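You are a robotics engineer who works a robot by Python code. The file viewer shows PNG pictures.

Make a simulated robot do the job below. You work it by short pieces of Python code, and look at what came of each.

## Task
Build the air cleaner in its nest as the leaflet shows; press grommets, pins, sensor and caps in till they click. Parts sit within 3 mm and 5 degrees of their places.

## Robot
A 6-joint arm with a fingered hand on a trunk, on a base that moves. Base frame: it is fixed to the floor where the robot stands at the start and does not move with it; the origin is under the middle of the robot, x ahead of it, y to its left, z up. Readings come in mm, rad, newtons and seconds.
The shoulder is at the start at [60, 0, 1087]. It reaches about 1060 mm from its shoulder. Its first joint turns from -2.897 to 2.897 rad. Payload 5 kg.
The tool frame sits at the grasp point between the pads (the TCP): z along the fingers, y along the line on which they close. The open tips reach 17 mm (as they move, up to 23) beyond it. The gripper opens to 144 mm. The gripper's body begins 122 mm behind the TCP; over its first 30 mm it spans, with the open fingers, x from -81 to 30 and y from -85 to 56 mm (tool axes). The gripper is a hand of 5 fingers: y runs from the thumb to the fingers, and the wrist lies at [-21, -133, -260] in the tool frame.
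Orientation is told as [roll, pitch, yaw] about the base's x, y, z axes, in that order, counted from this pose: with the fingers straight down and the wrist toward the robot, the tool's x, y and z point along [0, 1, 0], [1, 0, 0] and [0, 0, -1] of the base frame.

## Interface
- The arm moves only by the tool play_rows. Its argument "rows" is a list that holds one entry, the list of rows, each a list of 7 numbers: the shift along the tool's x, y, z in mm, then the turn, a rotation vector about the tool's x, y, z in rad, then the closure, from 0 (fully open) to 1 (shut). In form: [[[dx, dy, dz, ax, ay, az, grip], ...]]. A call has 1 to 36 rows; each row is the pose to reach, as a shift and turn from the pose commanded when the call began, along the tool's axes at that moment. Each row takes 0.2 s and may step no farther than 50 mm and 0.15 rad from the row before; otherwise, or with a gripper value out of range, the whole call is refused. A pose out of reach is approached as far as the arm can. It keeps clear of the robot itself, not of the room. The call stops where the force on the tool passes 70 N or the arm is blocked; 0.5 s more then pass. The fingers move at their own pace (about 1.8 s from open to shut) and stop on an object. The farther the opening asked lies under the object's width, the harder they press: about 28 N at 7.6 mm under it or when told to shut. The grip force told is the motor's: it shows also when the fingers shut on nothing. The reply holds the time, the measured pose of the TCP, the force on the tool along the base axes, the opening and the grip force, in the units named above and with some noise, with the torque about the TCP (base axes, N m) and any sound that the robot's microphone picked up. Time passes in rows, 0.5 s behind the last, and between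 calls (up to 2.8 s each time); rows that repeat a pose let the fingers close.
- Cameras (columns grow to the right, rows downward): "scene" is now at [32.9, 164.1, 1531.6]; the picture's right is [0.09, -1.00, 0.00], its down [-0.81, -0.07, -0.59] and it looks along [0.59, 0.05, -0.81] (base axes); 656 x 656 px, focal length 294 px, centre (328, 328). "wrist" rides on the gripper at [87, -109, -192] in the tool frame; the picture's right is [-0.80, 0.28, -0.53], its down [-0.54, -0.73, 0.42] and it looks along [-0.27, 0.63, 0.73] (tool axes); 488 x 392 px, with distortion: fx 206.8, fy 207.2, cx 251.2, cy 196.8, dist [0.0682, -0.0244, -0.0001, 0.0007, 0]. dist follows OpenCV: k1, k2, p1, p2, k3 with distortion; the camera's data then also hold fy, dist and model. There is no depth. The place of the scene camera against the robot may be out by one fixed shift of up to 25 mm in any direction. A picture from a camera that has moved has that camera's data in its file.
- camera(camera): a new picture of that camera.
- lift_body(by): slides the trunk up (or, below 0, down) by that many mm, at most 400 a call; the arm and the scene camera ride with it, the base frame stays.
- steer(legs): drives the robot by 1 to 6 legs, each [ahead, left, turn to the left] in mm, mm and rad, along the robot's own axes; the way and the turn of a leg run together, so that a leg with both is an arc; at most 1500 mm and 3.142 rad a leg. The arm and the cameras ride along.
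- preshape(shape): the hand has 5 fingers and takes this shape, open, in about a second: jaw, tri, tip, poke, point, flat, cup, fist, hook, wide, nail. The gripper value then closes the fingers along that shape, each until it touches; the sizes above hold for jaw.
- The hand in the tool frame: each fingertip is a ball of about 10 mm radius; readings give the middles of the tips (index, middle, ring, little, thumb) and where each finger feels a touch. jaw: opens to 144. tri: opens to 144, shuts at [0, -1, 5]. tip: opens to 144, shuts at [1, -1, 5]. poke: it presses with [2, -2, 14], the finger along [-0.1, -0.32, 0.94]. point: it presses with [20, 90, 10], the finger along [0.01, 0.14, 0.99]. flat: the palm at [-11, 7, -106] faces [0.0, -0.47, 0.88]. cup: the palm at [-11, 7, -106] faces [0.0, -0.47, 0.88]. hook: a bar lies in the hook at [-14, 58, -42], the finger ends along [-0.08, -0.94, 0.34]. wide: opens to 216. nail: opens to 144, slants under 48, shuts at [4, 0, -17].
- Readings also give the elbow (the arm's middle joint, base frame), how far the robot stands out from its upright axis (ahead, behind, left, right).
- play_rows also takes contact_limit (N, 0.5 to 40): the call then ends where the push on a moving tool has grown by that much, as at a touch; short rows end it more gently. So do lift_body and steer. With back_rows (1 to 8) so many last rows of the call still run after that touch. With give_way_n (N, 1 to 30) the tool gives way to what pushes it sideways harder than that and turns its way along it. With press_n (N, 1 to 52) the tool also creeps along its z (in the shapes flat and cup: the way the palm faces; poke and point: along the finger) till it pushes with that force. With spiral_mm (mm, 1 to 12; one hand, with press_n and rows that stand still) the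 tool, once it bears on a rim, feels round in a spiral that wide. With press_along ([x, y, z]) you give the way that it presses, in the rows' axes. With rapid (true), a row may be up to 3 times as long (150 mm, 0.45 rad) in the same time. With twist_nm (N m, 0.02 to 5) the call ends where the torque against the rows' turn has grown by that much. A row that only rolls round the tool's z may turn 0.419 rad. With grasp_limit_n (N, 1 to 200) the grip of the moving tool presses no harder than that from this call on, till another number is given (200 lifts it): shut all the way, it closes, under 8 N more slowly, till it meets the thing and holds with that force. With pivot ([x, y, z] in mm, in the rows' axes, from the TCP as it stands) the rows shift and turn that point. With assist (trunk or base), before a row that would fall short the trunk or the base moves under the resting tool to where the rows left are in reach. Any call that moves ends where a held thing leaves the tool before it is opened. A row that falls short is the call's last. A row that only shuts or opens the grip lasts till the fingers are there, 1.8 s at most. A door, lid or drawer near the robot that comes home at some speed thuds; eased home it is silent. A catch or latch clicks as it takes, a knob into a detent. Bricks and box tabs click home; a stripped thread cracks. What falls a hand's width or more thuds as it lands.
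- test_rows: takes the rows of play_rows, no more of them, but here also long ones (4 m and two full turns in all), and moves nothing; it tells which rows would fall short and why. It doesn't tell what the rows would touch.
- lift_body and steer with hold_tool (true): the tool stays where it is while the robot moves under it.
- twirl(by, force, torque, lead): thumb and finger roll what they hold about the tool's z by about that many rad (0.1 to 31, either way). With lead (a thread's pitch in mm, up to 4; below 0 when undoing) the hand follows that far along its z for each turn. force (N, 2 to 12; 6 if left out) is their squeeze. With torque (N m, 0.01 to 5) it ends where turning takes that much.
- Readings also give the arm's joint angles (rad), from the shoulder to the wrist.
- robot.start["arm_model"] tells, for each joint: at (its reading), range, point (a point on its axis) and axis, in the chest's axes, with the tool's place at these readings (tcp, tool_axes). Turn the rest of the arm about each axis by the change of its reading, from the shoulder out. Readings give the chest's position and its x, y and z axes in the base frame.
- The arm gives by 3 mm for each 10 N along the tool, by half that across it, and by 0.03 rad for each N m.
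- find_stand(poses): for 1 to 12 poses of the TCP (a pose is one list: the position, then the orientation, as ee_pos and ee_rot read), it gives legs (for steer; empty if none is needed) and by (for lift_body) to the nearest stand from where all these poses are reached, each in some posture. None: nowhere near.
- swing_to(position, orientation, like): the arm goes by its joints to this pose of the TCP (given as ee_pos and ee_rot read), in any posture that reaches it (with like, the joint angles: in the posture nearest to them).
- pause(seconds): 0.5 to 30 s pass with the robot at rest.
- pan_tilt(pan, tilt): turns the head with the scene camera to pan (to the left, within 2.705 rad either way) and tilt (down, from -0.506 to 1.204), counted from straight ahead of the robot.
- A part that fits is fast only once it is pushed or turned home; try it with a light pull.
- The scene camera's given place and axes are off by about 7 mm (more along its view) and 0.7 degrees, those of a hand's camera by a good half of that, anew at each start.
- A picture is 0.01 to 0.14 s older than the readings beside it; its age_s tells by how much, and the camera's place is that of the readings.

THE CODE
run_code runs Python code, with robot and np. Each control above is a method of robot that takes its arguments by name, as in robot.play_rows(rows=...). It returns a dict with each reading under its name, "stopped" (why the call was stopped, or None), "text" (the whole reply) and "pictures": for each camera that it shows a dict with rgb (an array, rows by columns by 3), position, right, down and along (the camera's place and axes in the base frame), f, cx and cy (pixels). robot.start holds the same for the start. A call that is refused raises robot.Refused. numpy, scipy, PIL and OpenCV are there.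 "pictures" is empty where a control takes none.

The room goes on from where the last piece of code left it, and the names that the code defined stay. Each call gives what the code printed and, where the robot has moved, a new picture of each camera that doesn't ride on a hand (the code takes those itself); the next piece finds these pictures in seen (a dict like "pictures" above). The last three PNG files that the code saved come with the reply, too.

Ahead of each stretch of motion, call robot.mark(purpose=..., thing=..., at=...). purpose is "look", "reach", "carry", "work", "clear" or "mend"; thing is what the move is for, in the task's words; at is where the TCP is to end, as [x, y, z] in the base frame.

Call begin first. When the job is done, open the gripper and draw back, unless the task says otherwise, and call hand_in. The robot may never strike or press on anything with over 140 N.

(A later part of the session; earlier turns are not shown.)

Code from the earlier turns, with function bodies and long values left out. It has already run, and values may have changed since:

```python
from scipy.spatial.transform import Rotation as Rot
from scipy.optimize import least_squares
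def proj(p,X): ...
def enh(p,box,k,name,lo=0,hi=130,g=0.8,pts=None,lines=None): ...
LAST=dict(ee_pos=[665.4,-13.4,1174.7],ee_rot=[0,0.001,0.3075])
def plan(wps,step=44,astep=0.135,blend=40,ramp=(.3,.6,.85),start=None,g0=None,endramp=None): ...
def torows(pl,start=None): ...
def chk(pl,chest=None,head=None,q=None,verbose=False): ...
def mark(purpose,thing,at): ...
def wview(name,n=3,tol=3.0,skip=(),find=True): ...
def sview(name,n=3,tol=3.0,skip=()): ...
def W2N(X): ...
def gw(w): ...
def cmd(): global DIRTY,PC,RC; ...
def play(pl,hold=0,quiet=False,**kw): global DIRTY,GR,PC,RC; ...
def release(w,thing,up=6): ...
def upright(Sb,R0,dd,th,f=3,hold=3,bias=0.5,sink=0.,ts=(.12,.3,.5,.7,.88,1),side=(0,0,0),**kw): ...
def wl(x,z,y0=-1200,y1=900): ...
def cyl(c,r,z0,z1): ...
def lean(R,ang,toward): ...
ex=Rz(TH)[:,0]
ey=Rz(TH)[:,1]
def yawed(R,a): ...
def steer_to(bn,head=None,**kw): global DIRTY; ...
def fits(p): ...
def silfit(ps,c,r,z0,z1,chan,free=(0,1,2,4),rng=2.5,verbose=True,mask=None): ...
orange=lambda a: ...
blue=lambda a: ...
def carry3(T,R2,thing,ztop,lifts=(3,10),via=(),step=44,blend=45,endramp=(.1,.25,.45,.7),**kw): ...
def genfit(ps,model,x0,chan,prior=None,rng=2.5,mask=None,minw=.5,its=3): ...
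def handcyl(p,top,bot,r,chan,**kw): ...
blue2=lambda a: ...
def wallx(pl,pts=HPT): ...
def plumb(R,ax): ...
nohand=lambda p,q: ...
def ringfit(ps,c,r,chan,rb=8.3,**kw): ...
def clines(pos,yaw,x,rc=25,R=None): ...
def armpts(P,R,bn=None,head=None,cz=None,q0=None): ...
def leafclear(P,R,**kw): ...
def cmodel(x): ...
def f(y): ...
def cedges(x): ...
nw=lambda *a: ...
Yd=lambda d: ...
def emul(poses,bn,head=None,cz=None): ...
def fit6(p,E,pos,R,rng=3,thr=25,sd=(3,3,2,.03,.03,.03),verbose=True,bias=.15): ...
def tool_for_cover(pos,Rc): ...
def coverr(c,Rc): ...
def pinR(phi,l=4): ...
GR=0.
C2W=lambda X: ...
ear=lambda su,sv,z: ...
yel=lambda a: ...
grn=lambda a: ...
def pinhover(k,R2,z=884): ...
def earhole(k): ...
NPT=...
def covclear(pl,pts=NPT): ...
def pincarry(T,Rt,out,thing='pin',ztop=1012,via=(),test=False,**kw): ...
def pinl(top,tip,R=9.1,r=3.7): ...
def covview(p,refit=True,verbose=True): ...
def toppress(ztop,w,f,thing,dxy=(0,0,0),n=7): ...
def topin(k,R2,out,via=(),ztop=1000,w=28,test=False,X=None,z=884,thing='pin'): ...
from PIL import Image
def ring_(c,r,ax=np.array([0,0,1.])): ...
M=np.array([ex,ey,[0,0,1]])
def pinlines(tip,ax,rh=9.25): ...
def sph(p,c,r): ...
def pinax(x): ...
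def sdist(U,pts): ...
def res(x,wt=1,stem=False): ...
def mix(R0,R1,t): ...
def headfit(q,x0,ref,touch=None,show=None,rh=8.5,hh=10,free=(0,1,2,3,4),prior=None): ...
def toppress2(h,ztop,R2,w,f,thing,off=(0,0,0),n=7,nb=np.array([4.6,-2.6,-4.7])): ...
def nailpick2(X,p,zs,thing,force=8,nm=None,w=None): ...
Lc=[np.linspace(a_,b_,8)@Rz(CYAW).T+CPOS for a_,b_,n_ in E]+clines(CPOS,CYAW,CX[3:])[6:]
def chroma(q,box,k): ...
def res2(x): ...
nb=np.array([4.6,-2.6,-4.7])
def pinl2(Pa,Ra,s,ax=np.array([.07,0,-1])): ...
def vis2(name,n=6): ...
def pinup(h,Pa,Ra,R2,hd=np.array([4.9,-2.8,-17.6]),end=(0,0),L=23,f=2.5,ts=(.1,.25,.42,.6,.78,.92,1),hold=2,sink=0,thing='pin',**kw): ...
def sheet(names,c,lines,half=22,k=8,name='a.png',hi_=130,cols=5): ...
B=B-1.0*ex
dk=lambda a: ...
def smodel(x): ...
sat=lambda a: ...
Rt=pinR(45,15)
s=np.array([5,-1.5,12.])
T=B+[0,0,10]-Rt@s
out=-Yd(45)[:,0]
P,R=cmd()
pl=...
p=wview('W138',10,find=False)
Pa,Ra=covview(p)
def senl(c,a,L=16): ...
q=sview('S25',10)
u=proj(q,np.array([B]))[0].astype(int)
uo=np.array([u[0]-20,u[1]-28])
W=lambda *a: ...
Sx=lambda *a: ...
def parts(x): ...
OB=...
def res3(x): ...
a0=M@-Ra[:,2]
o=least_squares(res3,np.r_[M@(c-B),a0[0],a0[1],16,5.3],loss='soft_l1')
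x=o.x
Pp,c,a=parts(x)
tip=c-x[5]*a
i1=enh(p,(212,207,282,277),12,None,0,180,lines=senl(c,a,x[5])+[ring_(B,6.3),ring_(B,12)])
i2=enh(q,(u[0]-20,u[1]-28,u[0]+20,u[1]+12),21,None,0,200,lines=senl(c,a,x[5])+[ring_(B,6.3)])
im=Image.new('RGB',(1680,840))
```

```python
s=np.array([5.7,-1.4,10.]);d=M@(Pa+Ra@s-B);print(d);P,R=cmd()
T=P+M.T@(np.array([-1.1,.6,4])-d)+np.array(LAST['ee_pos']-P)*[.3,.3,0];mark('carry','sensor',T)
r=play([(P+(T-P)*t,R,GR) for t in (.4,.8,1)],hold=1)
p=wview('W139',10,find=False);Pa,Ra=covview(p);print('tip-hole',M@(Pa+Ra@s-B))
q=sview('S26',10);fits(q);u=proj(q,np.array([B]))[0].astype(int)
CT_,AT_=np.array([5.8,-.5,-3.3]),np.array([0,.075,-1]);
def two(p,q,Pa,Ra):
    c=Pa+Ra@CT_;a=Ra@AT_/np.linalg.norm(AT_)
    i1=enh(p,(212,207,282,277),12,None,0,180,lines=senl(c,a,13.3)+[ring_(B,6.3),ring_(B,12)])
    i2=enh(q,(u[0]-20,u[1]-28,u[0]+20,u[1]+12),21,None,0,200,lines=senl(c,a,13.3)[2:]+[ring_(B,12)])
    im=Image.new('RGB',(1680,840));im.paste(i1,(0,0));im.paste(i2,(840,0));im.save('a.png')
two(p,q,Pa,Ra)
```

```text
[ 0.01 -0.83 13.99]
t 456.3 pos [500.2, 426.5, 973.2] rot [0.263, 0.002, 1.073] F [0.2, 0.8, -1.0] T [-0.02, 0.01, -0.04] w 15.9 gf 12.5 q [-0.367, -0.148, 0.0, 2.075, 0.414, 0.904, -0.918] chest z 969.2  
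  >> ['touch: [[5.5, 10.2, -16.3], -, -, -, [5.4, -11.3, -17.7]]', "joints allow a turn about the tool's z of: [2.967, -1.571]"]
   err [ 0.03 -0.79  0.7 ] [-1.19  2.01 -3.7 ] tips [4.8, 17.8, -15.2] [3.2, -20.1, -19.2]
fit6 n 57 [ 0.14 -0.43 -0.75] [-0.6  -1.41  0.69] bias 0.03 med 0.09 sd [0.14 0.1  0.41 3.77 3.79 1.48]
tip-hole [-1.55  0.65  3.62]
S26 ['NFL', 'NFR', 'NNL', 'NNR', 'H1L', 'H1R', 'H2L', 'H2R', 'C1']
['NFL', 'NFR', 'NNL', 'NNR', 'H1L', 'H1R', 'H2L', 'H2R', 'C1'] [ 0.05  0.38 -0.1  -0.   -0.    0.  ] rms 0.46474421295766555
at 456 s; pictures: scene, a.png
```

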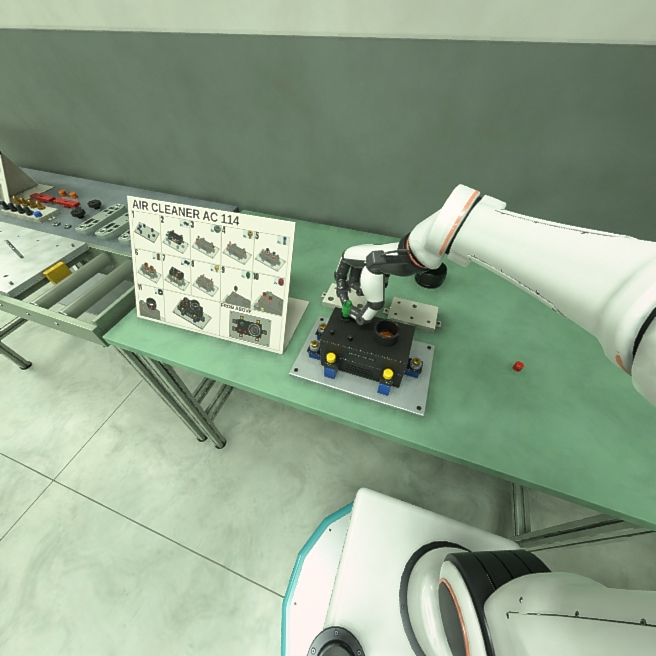

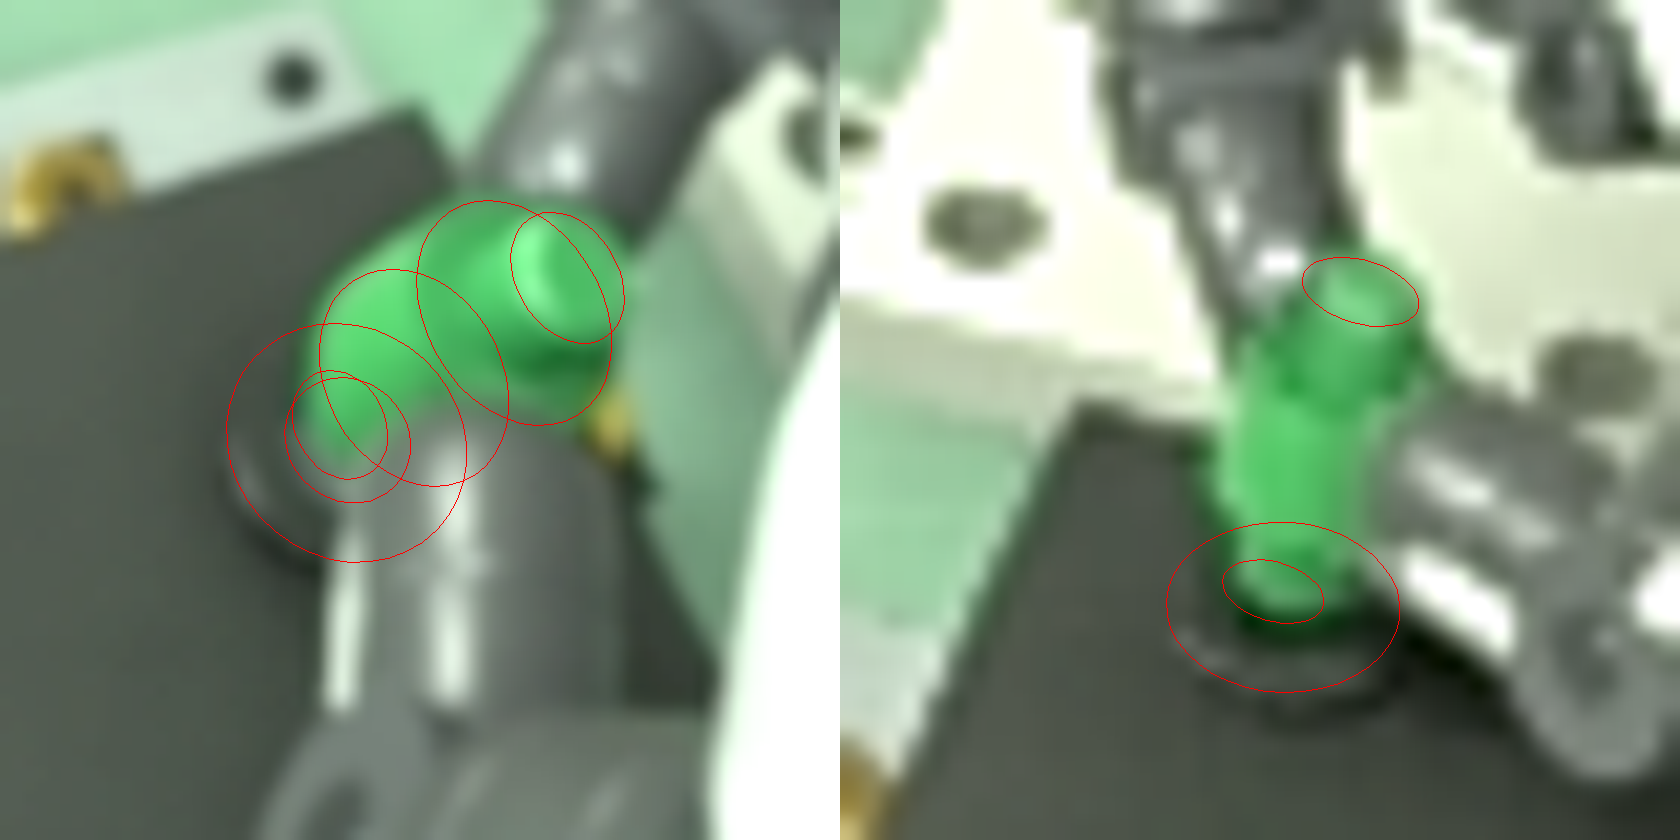

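```python
P,R=cmd();dn=list(R.T@[0,0,-1]);dd=.88*ex-.47*ey;mark('work','sensor',P-[0,0,14])
r=play([(P+dd*s_-[0,0,z_],R,GR) for s_,z_ in ((0,1.5),(0,3),(0,3.5),(.4,3.8),(.9,4.1),(1.3,4.3))],hold=2,press_n=2,press_along=dn)
p=wview('W140',8,find=False);Pa,Ra=covview(p);print('tip-hole',M@(Pa+Ra@s-B))
q=sview('S27',6);fits(q);two(p,q,Pa,Ra)
```

```text
t 458.1 pos [501.3, 426.0, 963.9] rot [0.265, 0.002, 1.073] F [-0.7, -1.3, 1.1] T [-0.01, 0.04, 0.01] w 15.9 gf 12.1 q [-0.363, -0.138, 0.0, 2.087, 0.435, 0.885, -0.934] chest z 969.2  
  >> ['mean force: [-1.22, -1.05, 1.27]', 'touch: [[5.4, 10.6, -16.6], -, -, -, [5.7, -11.3, -17.9]]', "joints allow a turn about the tool's z of: [2.967, -1.571]"]
   err [-0.14 -1.04 -4.3 ] [-0.24  3.77 -3.71] tips [4.8, 17.8, -15.2] [3.2, -20.1, -19.2]
fit6 n 54 [ 0.43 -0.43 -1.39] [ 0.24 -4.18  0.81] bias 0.06 med 0.07 sd [0.12 0.1  0.34 3.79 6.18 1.43]
tip-hole [-0.8  -0.05 -5.09]
S27 ['NFL', 'NFR', 'NNL', 'NNR', 'H1L', 'H1R', 'H2L', 'H2R', 'C1']
['NFL', 'NFR', 'NNL', 'NNR', 'H1L', 'H1R', 'H2L', 'H2R', 'C1'] [-0.18  0.2   0.04  0.   -0.    0.  ] rms 0.3845405047371682
at 458 s; pictures: scene, a.png
```

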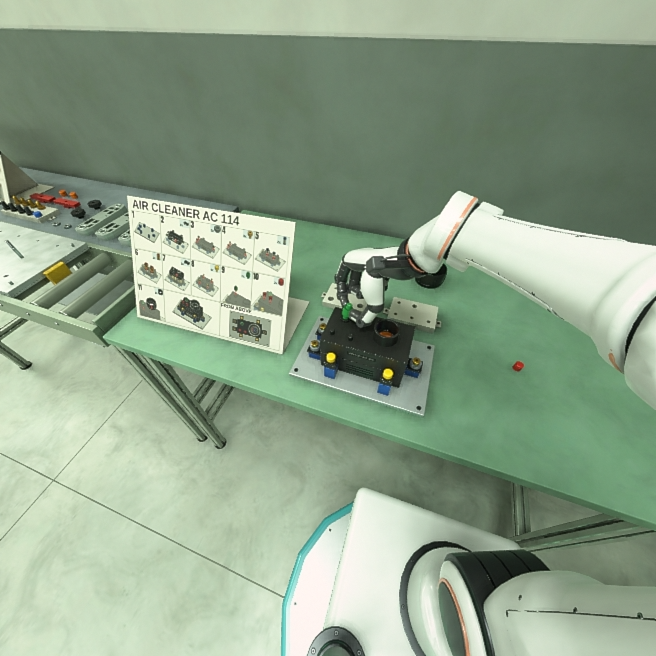

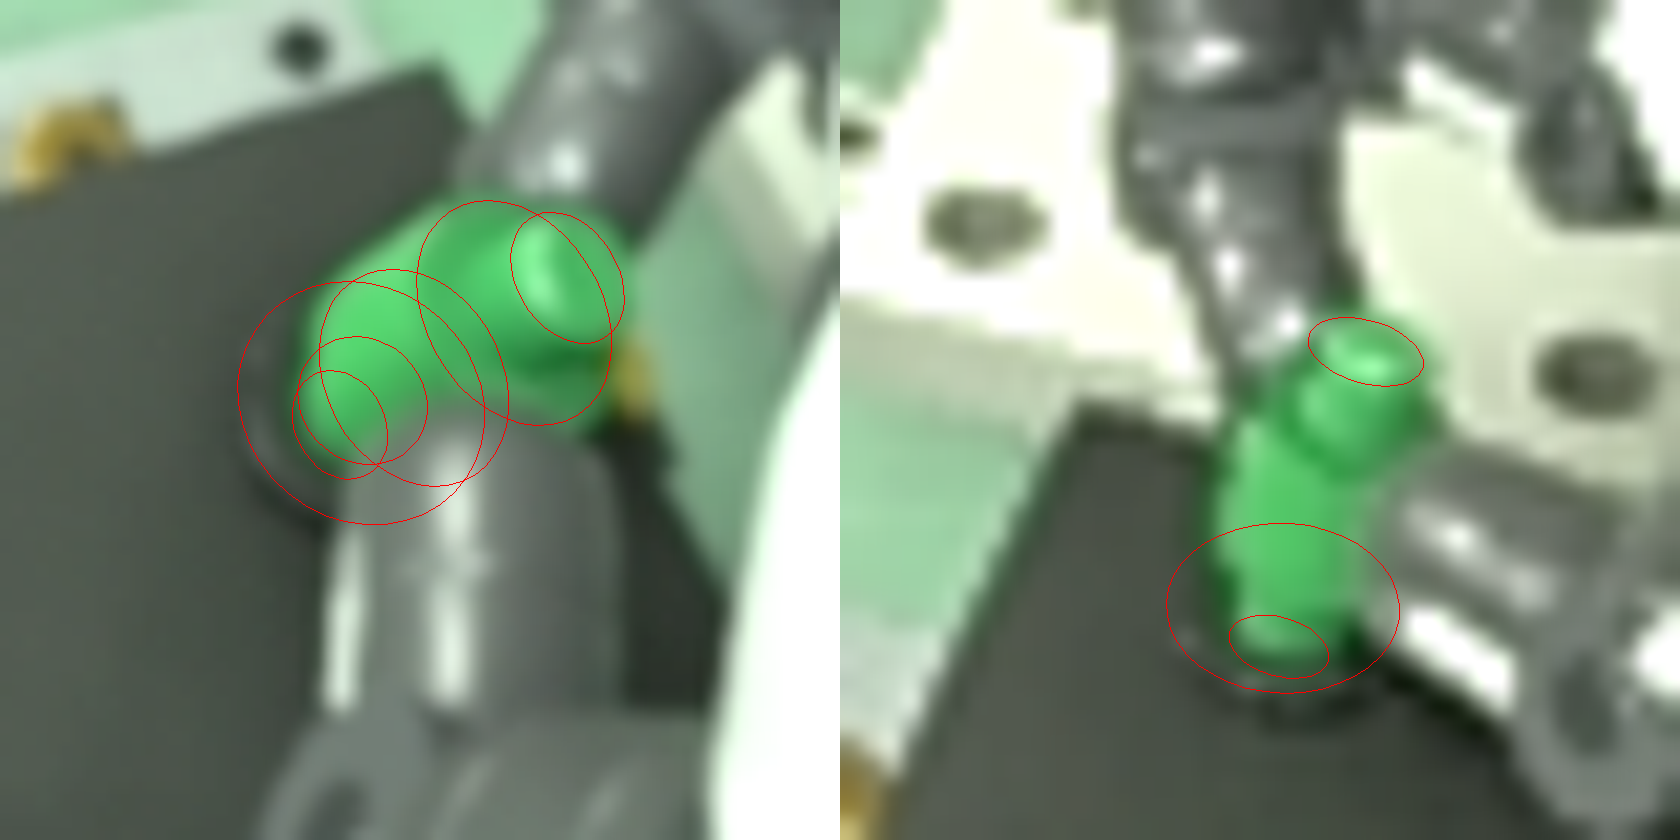

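```python
def upr(h,Pa,Ra,ct,at,f=3,ts=(.1,.25,.42,.6,.78,.92,1),hold=2,sink=1.5,depth=2.5,thing='sensor',end=np.zeros(3),**kw):
    P,R=cmd();a=Ra@at/np.linalg.norm(at);c=Pa+Ra@ct;piv=c-a*((c[2]-h[2]+depth)/a[2]);Sb=Ra.T@(piv-Pa)
    ax=np.cross(a,[0,0,1]);R2=Rot.from_rotvec(ax/np.linalg.norm(ax)*np.arccos(a[2])).as_matrix()@R
    S0=np.r_[(P+R@Sb)[:2],(np.array(LAST['ee_pos'])+R@Sb)[2]];sh=np.r_[(h-piv)[:2],0]*.5+end;print('pivot',M@(piv-h))
    pl=[]
    for t in ts:
        Ri=mix(R,R2,t);pl.append((S0+sh*t-[0,0,sink*t]-Ri@Sb,Ri,GR))
    print([covclear([q_],NPT[2:])[0] for q_ in pl]);mark('work',thing,pl[-1][0]-[0,0,5])
    return play(pl,hold=hold,press_n=f,press_along=list(R.T@[0,0,-1]),**kw)
r=upr(B,Pa,Ra,CT_,np.array([0,.06,-1]),f=3,grasp_limit_n=16)
p=wview('W141',8,find=False);Pa,Ra=covview(p);print('tip-hole',M@(Pa+Ra@s-B),'body bottom',M@(Pa+Ra@CT_-B))
q=sview('S28',6);fits(q);two(p,q,Pa,Ra)
```

```text
pivot [-0.18 -0.29 -2.5 ]
[11.0, 11.7, 12.6, 13.5, 14.4, 14.7, 14.6]
t 460.1 pos [501.2, 426.8, 959.0] rot [-0.007, -0.059, 1.09] F [-1.1, 0.2, 2.6] T [-0.01, 0.01, -0.01] w 15.7 gf 15.7 q [-0.522, -0.241, 0.0, 2.18, 0.162, 0.62, -0.635] chest z 969.3  
  >> ['mean force: [-1.06, -0.45, 1.99]', 'touch: [[4.8, 9.8, -15.4], -, -, -, [6.0, -12.3, -17.7]]', "joints allow a turn about the tool's z of: [0.0, -1.92]"]
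   err [ 1.01 -0.03 -5.24] [-3.49  1.    4.86] tips [4.8, 17.8, -15.2] [3.2, -20.1, -19.2]
fit6 n 50 [ 0.61 -0.23 -0.85] [-0.76  0.61  3.81] bias 0.06 med 0.10 sd [0.33 0.16 0.36 3.72 4.05 2.08]
tip-hole [  1.18  -0.84 -12.38] body bottom [ 1.13 -0.65  0.95]
S28 ['NFL', 'NFR', 'NNL', 'NNR', 'H1L', 'H1R', 'H2L', 'H2R', 'C1']
['NFL', 'NFR', 'NNL', 'NNR', 'H1L', 'H1R', 'H2L', 'H2R', 'C1'] [-0.05  0.26  0.12 -0.   -0.    0.  ] rms 0.4512277306135825
at 460 s; pictures: scene, a.png
```

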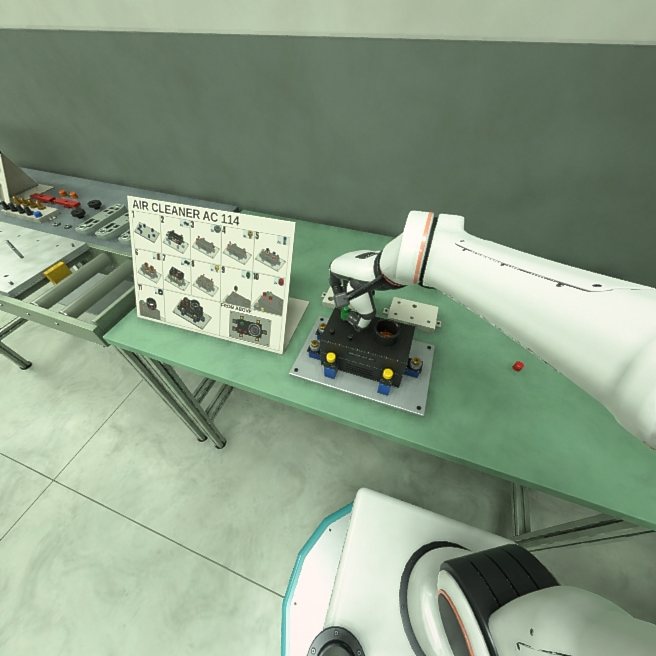

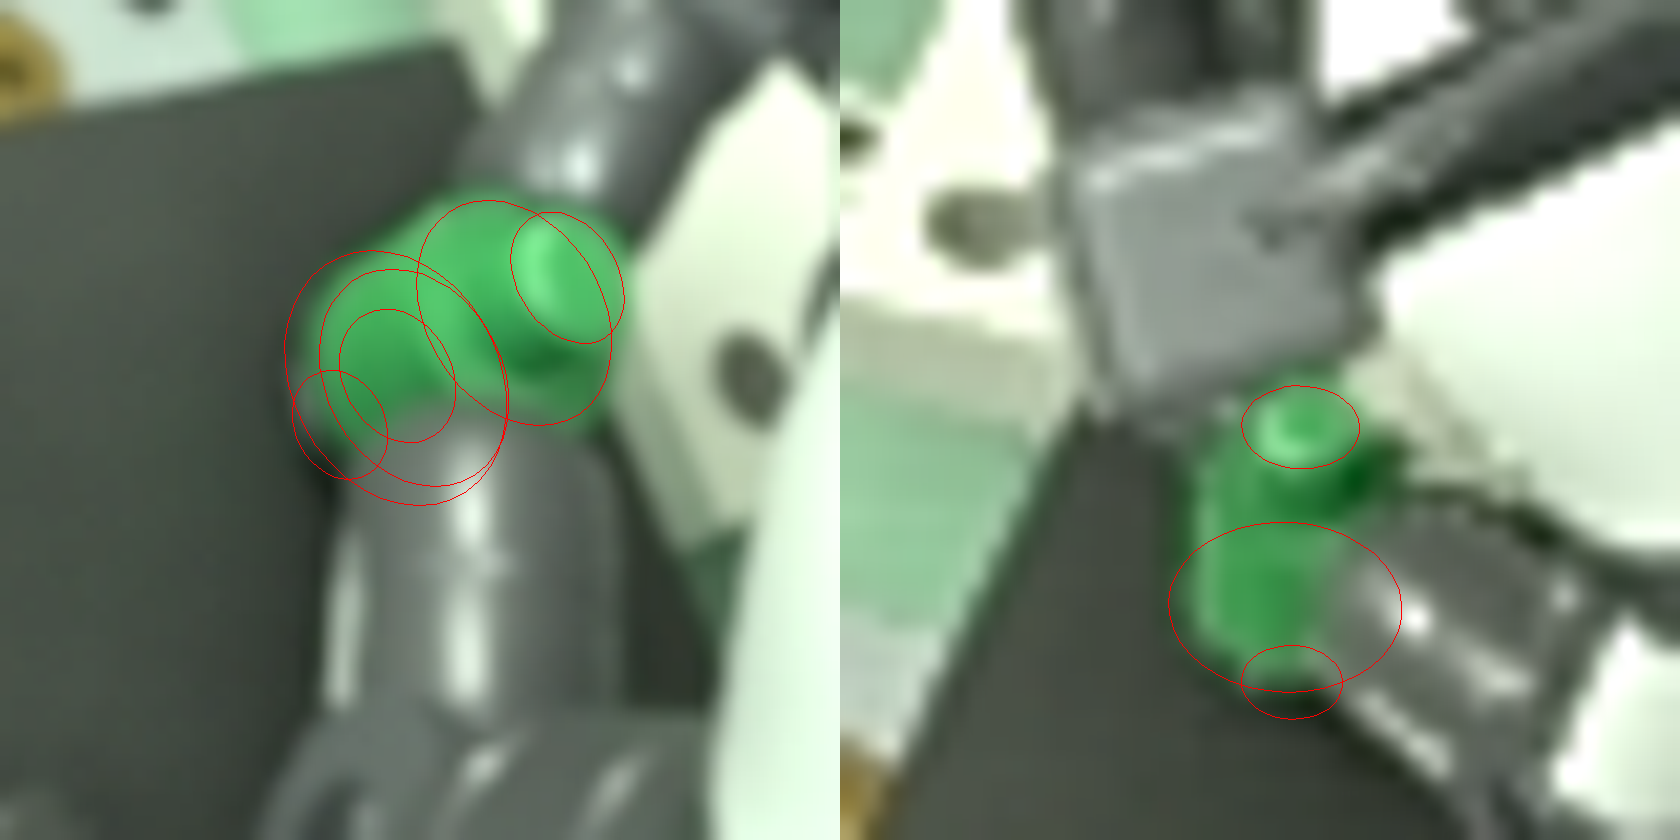

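```python
def toppress2(h,ztop,R2,w,f,thing,off=(0,0,0),n=7,nb=np.array([4.6,-2.6,-4.7])):
    P,R=cmd();Pm=np.array(LAST['ee_pos']);P=np.r_[P[:2],max(P[2],Pm[2]-.5)]
    c0=P+R@nb;c1=np.r_[h[:2],ztop+2.5]+off;pl=[(P,R,gw(w)),(P+[0,0,1.5],R,gw(w))]
    k=max(2,int(np.ceil(Rot.from_matrix(R.T@R2).magnitude()/.11)))
    for t in np.arange(1,k+1)/k:
        Ri=mix(R,R2,t);pl.append((c0+(c1-c0)*t+[0,0,1.5*(1-t)]-Ri@nb,Ri,gw(w)))
    T=pl[-1][0];pl+=[(T,R2,gw(w*.8)),(T,R2,1.0)];mark('work',thing,T-[0,0,5])
    play(pl,grasp_limit_n=14,quiet=True)
    return play([(T-[0,0,2],R2,1.0),(T-[0,0,3.5],R2,1.0)],hold=n,press_n=f,press_along=list(R2.T@[0,0,-1]))
r=toppress2(B,989,pinR(45,5),26,24,'sensor',off=-0.2*ex-0.2*ey,n=7)
p=wview('W142',6,find=False);Pa,Ra=covview(p);print('nails',M@(Pa+Ra@nb-B))
q=sview('S29',6);fits(q);c=B.copy();a=np.array([0,0,1.])
i1=enh(p,(212,207,282,277),12,None,0,180,lines=senl(c,a)[:3]);i2=enh(q,(u[0]-20,u[1]-28,u[0]+20,u[1]+12),21,None,0,200,lines=senl(c,a)[:3])
im=Image.new('RGB',(1680,840));im.paste(i1,(0,0));im.paste(i2,(840,0));im.save('a.png')
```

```text
t 466.0 pos [499.4, 431.5, 979.6] rot [0.087, -0.01, 1.074] F [-1.1, 1.9, 23.6] T [-0.14, 0.14, -0.02] w 0.1 gf 14.4 q [-0.482, -0.197, 0.0, 2.08, 0.187, 0.785, -0.689] chest z 970.4  
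  >> ['mean force: [-0.51, 0.48, 22.83]', 'touch: [-, -, -, -, [4.1, -4.6, -11.3]]', "joints allow a turn about the tool's z of: [3.142, -1.745]"]
   err [ 0.58  2.09 -3.32] [ 8.67 -4.99 -2.7 ] tips [6.1, 5.0, -17.3] [3.5, -10.1, -19.3]
fit6 n 57 [ 0.17  0.49 -0.78] [-2.31 -2.94  1.72] bias 0.07 med 0.10 sd [0.28 0.16 0.44 4.3  4.93 2.55]
nails [ 0.87  0.93 23.38]
S29 ['NFL', 'NFR', 'NNL', 'NNR', 'H1L', 'H1R', 'H2L', 'H2R', 'C1']
['NFL', 'NFR', 'NNL', 'NNR', 'H1L', 'H1R', 'H2L', 'H2R', 'C1'] [ 0.19  0.48 -0.01 -0.   -0.    0.  ] rms 0.13522800885607375
at 466 s; pictures: scene, a.png
```

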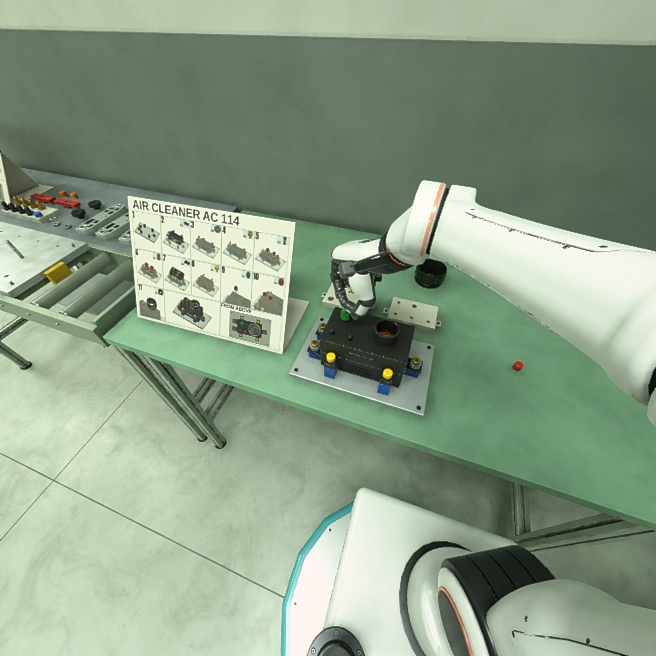

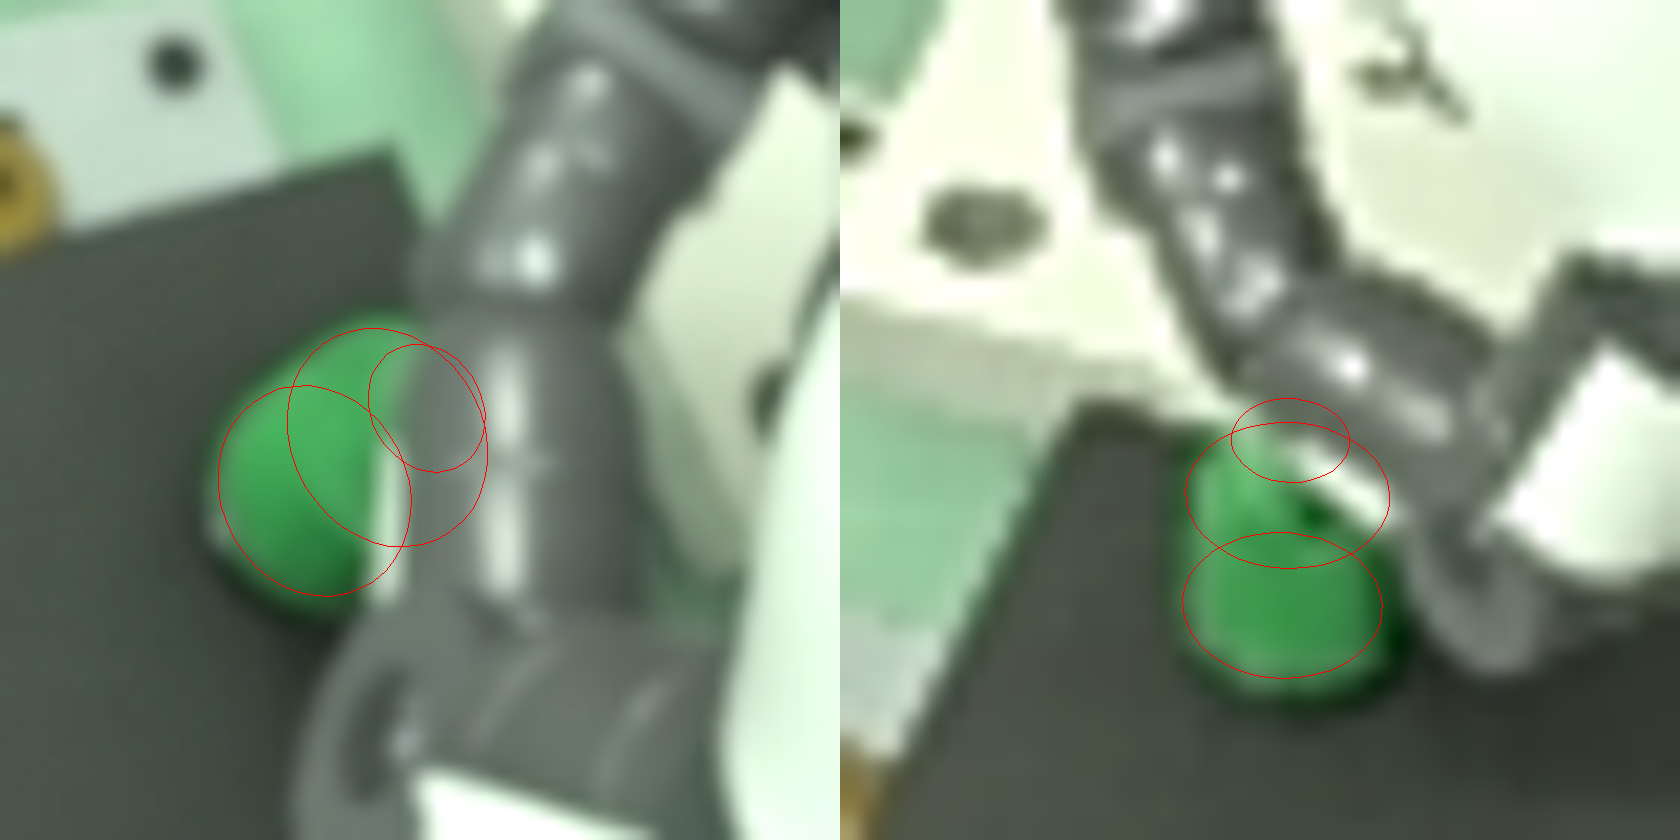

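```python
def upd(r,quiet=False):
    global LAST
    LAST=r
    if not quiet:
        print('t',r['time_s'],'pos',r['ee_pos'],'rot',r['ee_rot'],'F',r['wrist_force'],'T',r['ft_torque'],'w',r['width'],'gf',r['gripper_force'],'q',r['joint angles'],'chest z',r['chest position'][2],'STOP' if r['stopped'] else '',r['stopped'] or '')
        extra=[l for l in r['text'].split('\n') if l.split(':')[0] not in ('time_s','ee_pos','ee_rot','wrist_force','ft_torque','width','gripper_force','shape','fingertips','joint angles','elbow','trunk travel left (down, up)','robot x, y, heading','stands out','chest position','chest axes','head pan, tilt')]
        if extra: print('  >>',extra)
    elif 'heard' in r['text'] or r['stopped']: print('  >> (quiet)',r['stopped'],[l for l in r['text'].split('\n') if 'heard' in l])
    return r
P,R=cmd();dn=list(R.T@[0,0,-1]);print(M@(P+R@nb-B))
mark('work','sensor',P)
r=play([(P-(.3*ex+.5*ey)*t,R,1.0) for t in (.5,1)],hold=5,press_n=36,press_along=dn)
```

```text
[-0.13  0.04 10.78]
t 467.6 pos [499.7, 430.2, 978.3] rot [0.087, -0.011, 1.074] F [-2.5, -0.8, 35.3] T [-0.2, 0.23, -0.03] w 2.2 gf 14.3 q [-0.482, -0.195, 0.0, 2.084, 0.192, 0.778, -0.691] chest z 970.5  
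  >> ['mean force: [-2.23, -0.69, 35.52]', 'touch: [-, -, -, -, [4.1, -5.7, -11.7]]', "joints allow a turn about the tool's z of: [4.189, -1.745]"]
   err [ 1.03  1.1  10.41] [ 9.49 -5.33 -2.68] tips [6.4, 4.6, -19.2] [3.2, -10.9, -21.5]
at 468 s; pictures: scene
```

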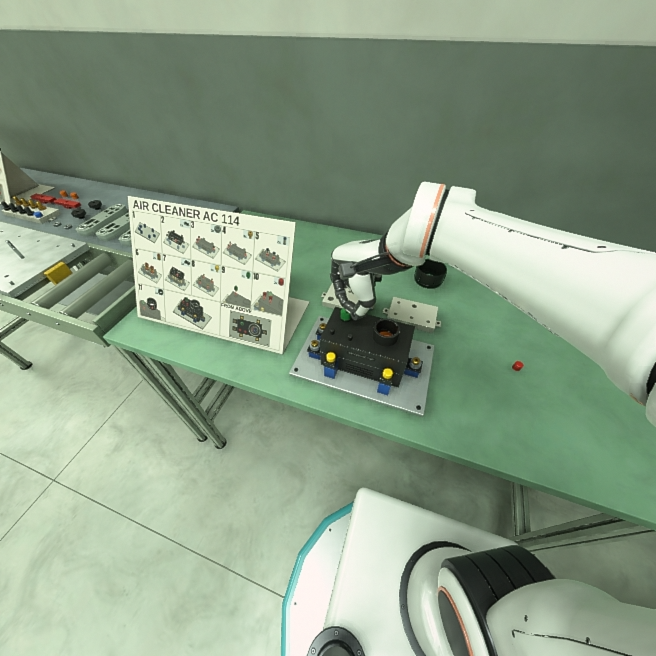

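```python
P,R=cmd()
r=play([(P,R,1.0)],hold=6,press_n=48,press_along=dn,grasp_limit_n=26)
p=wview('W143',10,find=False);Pa,Ra=covview(p);print('nails',M@(Pa+Ra@nb-B))
q=sview('S30',10);fits(q);c=B.copy();a=np.array([0,0,1.])
i1=enh(p,(212,207,282,277),12,None,0,120,lines=senl(c,a)[:3]+[ring_(B-[0,0,5.9],12.3)]);i2=enh(q,(u[0]-20,u[1]-28,u[0]+20,u[1]+12),21,None,0,140)
im=Image.new('RGB',(1680,840));im.paste(i1,(0,0));im.paste(i2,(840,0));im.save('a.png')
```

```text
t 469.2 pos [499.8, 430.5, 977.4] rot [0.091, -0.017, 1.075] F [-2.0, -5.6, 46.7] T [-0.11, 0.23, -0.01] w 3.9 gf 26.2 q [-0.48, -0.197, 0.0, 2.093, 0.208, 0.766, -0.7] chest z 970.7  
  >> ['mean force: [-3.82, -3.19, 45.64]', 'touch: [-, -, -, -, [3.9, -6.5, -14.4]]', "joints allow a turn about the tool's z of: [0.0, -1.745]"]
   err [ 1.06  1.43 17.66] [16.72 -4.63 -1.69] tips [8.3, 5.2, -20.1] [2.5, -9.6, -21.5]
fit6 n 57 [ 1.28  0.53 -1.07] [ -2.1  -17.19  -2.01] bias 0.06 med 0.07 sd [0.28 0.16 0.42 4.77 4.4  2.42]
nails [ 0.61 -0.09 21.38]
S30 ['NFL', 'NFR', 'NNL', 'NNR', 'H1L', 'H2L', 'H2R', 'C1']
['NFL', 'NFR', 'NNL', 'NNR', 'H1L', 'H2L', 'H2R', 'C1'] [-0.14  0.24  0.06  0.   -0.    0.  ] rms 0.07469191084856662
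at 469 s; pictures: scene, a.png
```

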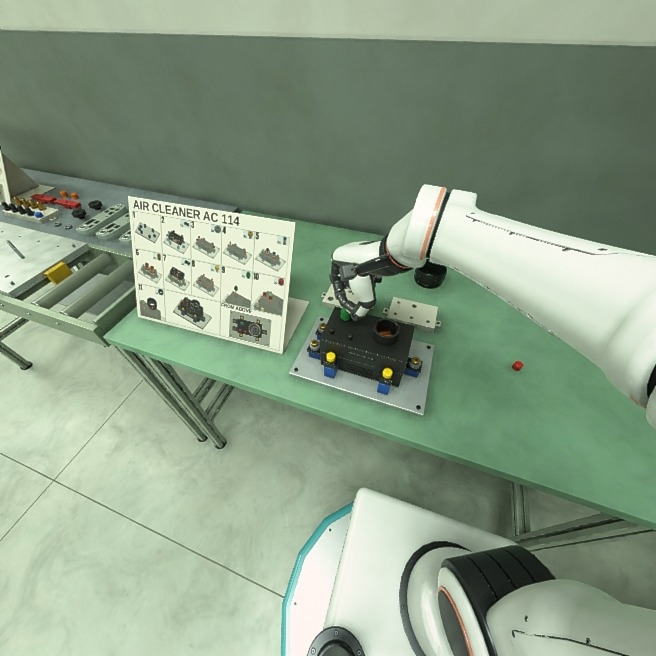

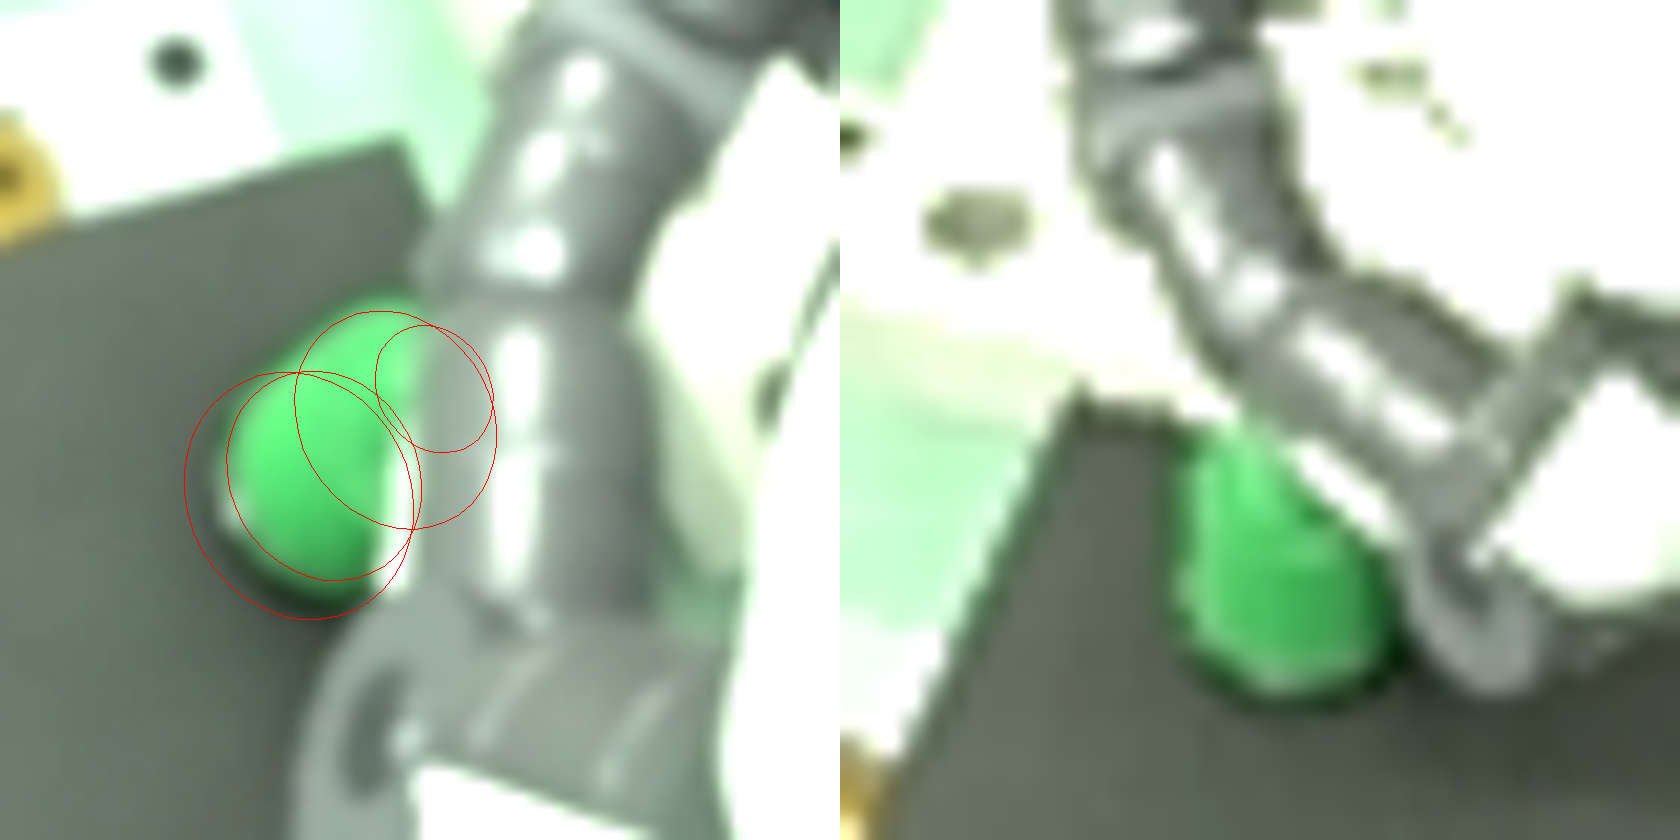

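```python
P,R=cmd();R5=pinR(45,3);Pm=np.array(LAST['ee_pos'])
Tg=B+np.array([0,0,14.])-R5@np.array([4.0,-2,-16.5]);print(W2N(Tg))
P1=np.r_[P[:2],Pm[2]-6];P2=np.r_[P[:2],Pm[2]+1];P3=np.r_[Tg[:2],Pm[2]+6]
mark('work','sensor',Tg)
pl=[(P1,R,1.0),(P2,R,1.0),(P3,R5,1.0),(P3,R5,gw(26)),(P3,R5,gw(26)),((P3+Tg)/2,R5,gw(26)),(Tg+[0,0,3],R5,gw(26)),(Tg,R5,gw(26)),(Tg,R5,1.0),(Tg,R5,1.0),(Tg,R5,1.0)]
r=play(pl,grasp_limit_n=16)
r=play([(Tg+[0,0,z],R5,1.0) for z in (1,2,2.8)],hold=3)
```

```text
[ 24.99  56.99 959.5 ]
t 473.4 pos [498.5, 429.9, 958.3] rot [0.053, -0.002, 1.077] F [-0.4, -0.4, 0.0] T [0.01, -0.01, -0.01] w 15.7 gf 10.7 q [-0.506, -0.195, 0.0, 2.126, 0.162, 0.712, -0.649] chest z 969.6  
  >> ['mean force: [0.56, 0.13, 0.39]', 'touch: [[5.3, 8.7, -16.3], -, -, -, [5.7, -12.8, -18.3]]', "joints allow a turn about the tool's z of: [0.0, -1.745]"]
   err [ 0.75  0.27 -1.2 ] [ 2.06 -0.38  0.3 ] tips [3.9, 15.7, -16.1] [3.0, -22.0, -18.3]
t 474.8 pos [496.9, 429.7, 963.4] rot [0.053, -0.004, 1.077] F [1.8, -1.0, 0.1] T [-0.03, -0.01, 0.0] w 12.1 gf 16.1 q [-0.511, -0.201, 0.0, 2.119, 0.148, 0.724, -0.637] chest z 969.7  
  >> ['mean force: [0.98, -1.08, 0.54]', 'touch: [[4.4, 9.9, -8.1], -, -, -, [3.6, -13.5, -9.8]]', "joints allow a turn about the tool's z of: [4.014, -1.745]", 'heard: pop']
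   err [-0.85  0.07  1.1 ] [ 3.83 -1.33  0.3 ] tips [3.6, 14.4, -16.1] [3.0, -20.6, -18.0]
at 475 s; pictures: scene
```

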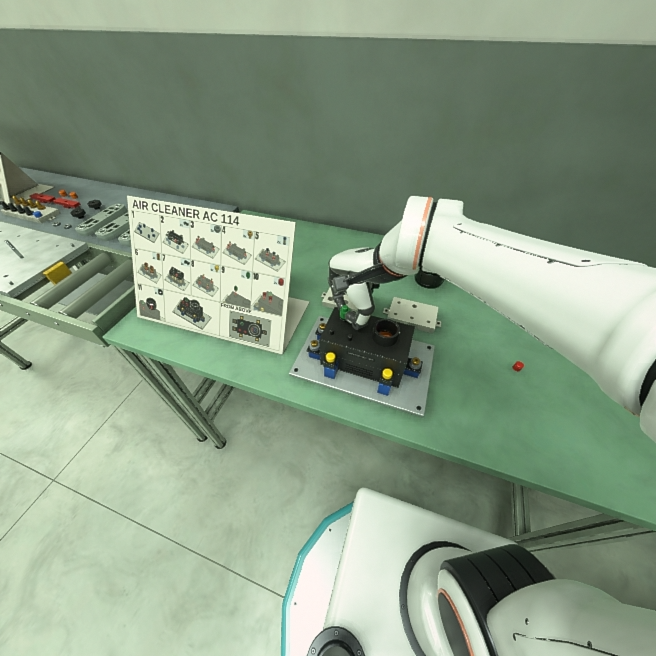

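```python
P,R=cmd();dn=list(R.T@[0,0,-1]);mark('mend','sensor',P-[0,0,4])
r=play([(P+ex*.4-[0,0,z_],R,1.0) for z_ in (.5,1)],hold=6,press_n=9,press_along=dn)
p=wview('W144',10,find=False);Pa,Ra=covview(p);print('tcp',M@(Pa-B))
q=sview('S31',10);fits(q)
i1=enh(p,(212,207,282,277),12,None,0,160,lines=senl(c,a)[:3]+[ring_(B-[0,0,5.9],12.3)]);i2=enh(q,(u[0]-20,u[1]-28,u[0]+20,u[1]+12),21,None,0,160,lines=senl(c,a)[:3])
im=Image.new('RGB',(1680,840));im.paste(i1,(0,0));im.paste(i2,(840,0));im.save('a.png')
```

```text
t 476.6 pos [498.8, 430.1, 957.6] rot [0.054, -0.007, 1.076] F [1.9, -3.1, 9.9] T [0.02, 0.06, 0.05] w 12.8 gf 15.7 q [-0.508, -0.195, 0.0, 2.129, 0.169, 0.707, -0.649] chest z 969.7  
  >> ['mean force: [1.53, -2.97, 8.84]', 'touch: [[3.9, 8.7, -7.6], -, -, -, [4.3, -13.1, -9.9]]', "joints allow a turn about the tool's z of: [0.0, -1.745]", 'heard: snap']
   err [ 0.67  0.36 -3.7 ] [ 6.94 -1.88 -0.7 ] tips [3.6, 14.4, -16.1] [3.8, -20.8, -18.3]
fit6 n 42 [-0.31  0.28  0.79] [-0.81 -0.47 -0.46] bias 0.09 med 0.05 sd [0.43 0.26 0.62 3.96 3.96 1.91]
tcp [ 4.97 -1.03 -5.33]
S31 ['NFL', 'NFR', 'NNL', 'NNR', 'H1L', 'H1R', 'H2L', 'H2R', 'C1']
['NFL', 'NFR', 'NNL', 'NNR', 'H1L', 'H1R', 'H2L', 'H2R', 'C1'] [ 0.03  0.56  0.11 -0.   -0.    0.  ] rms 0.3868528905510316
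at 477 s; pictures: scene, a.png
```

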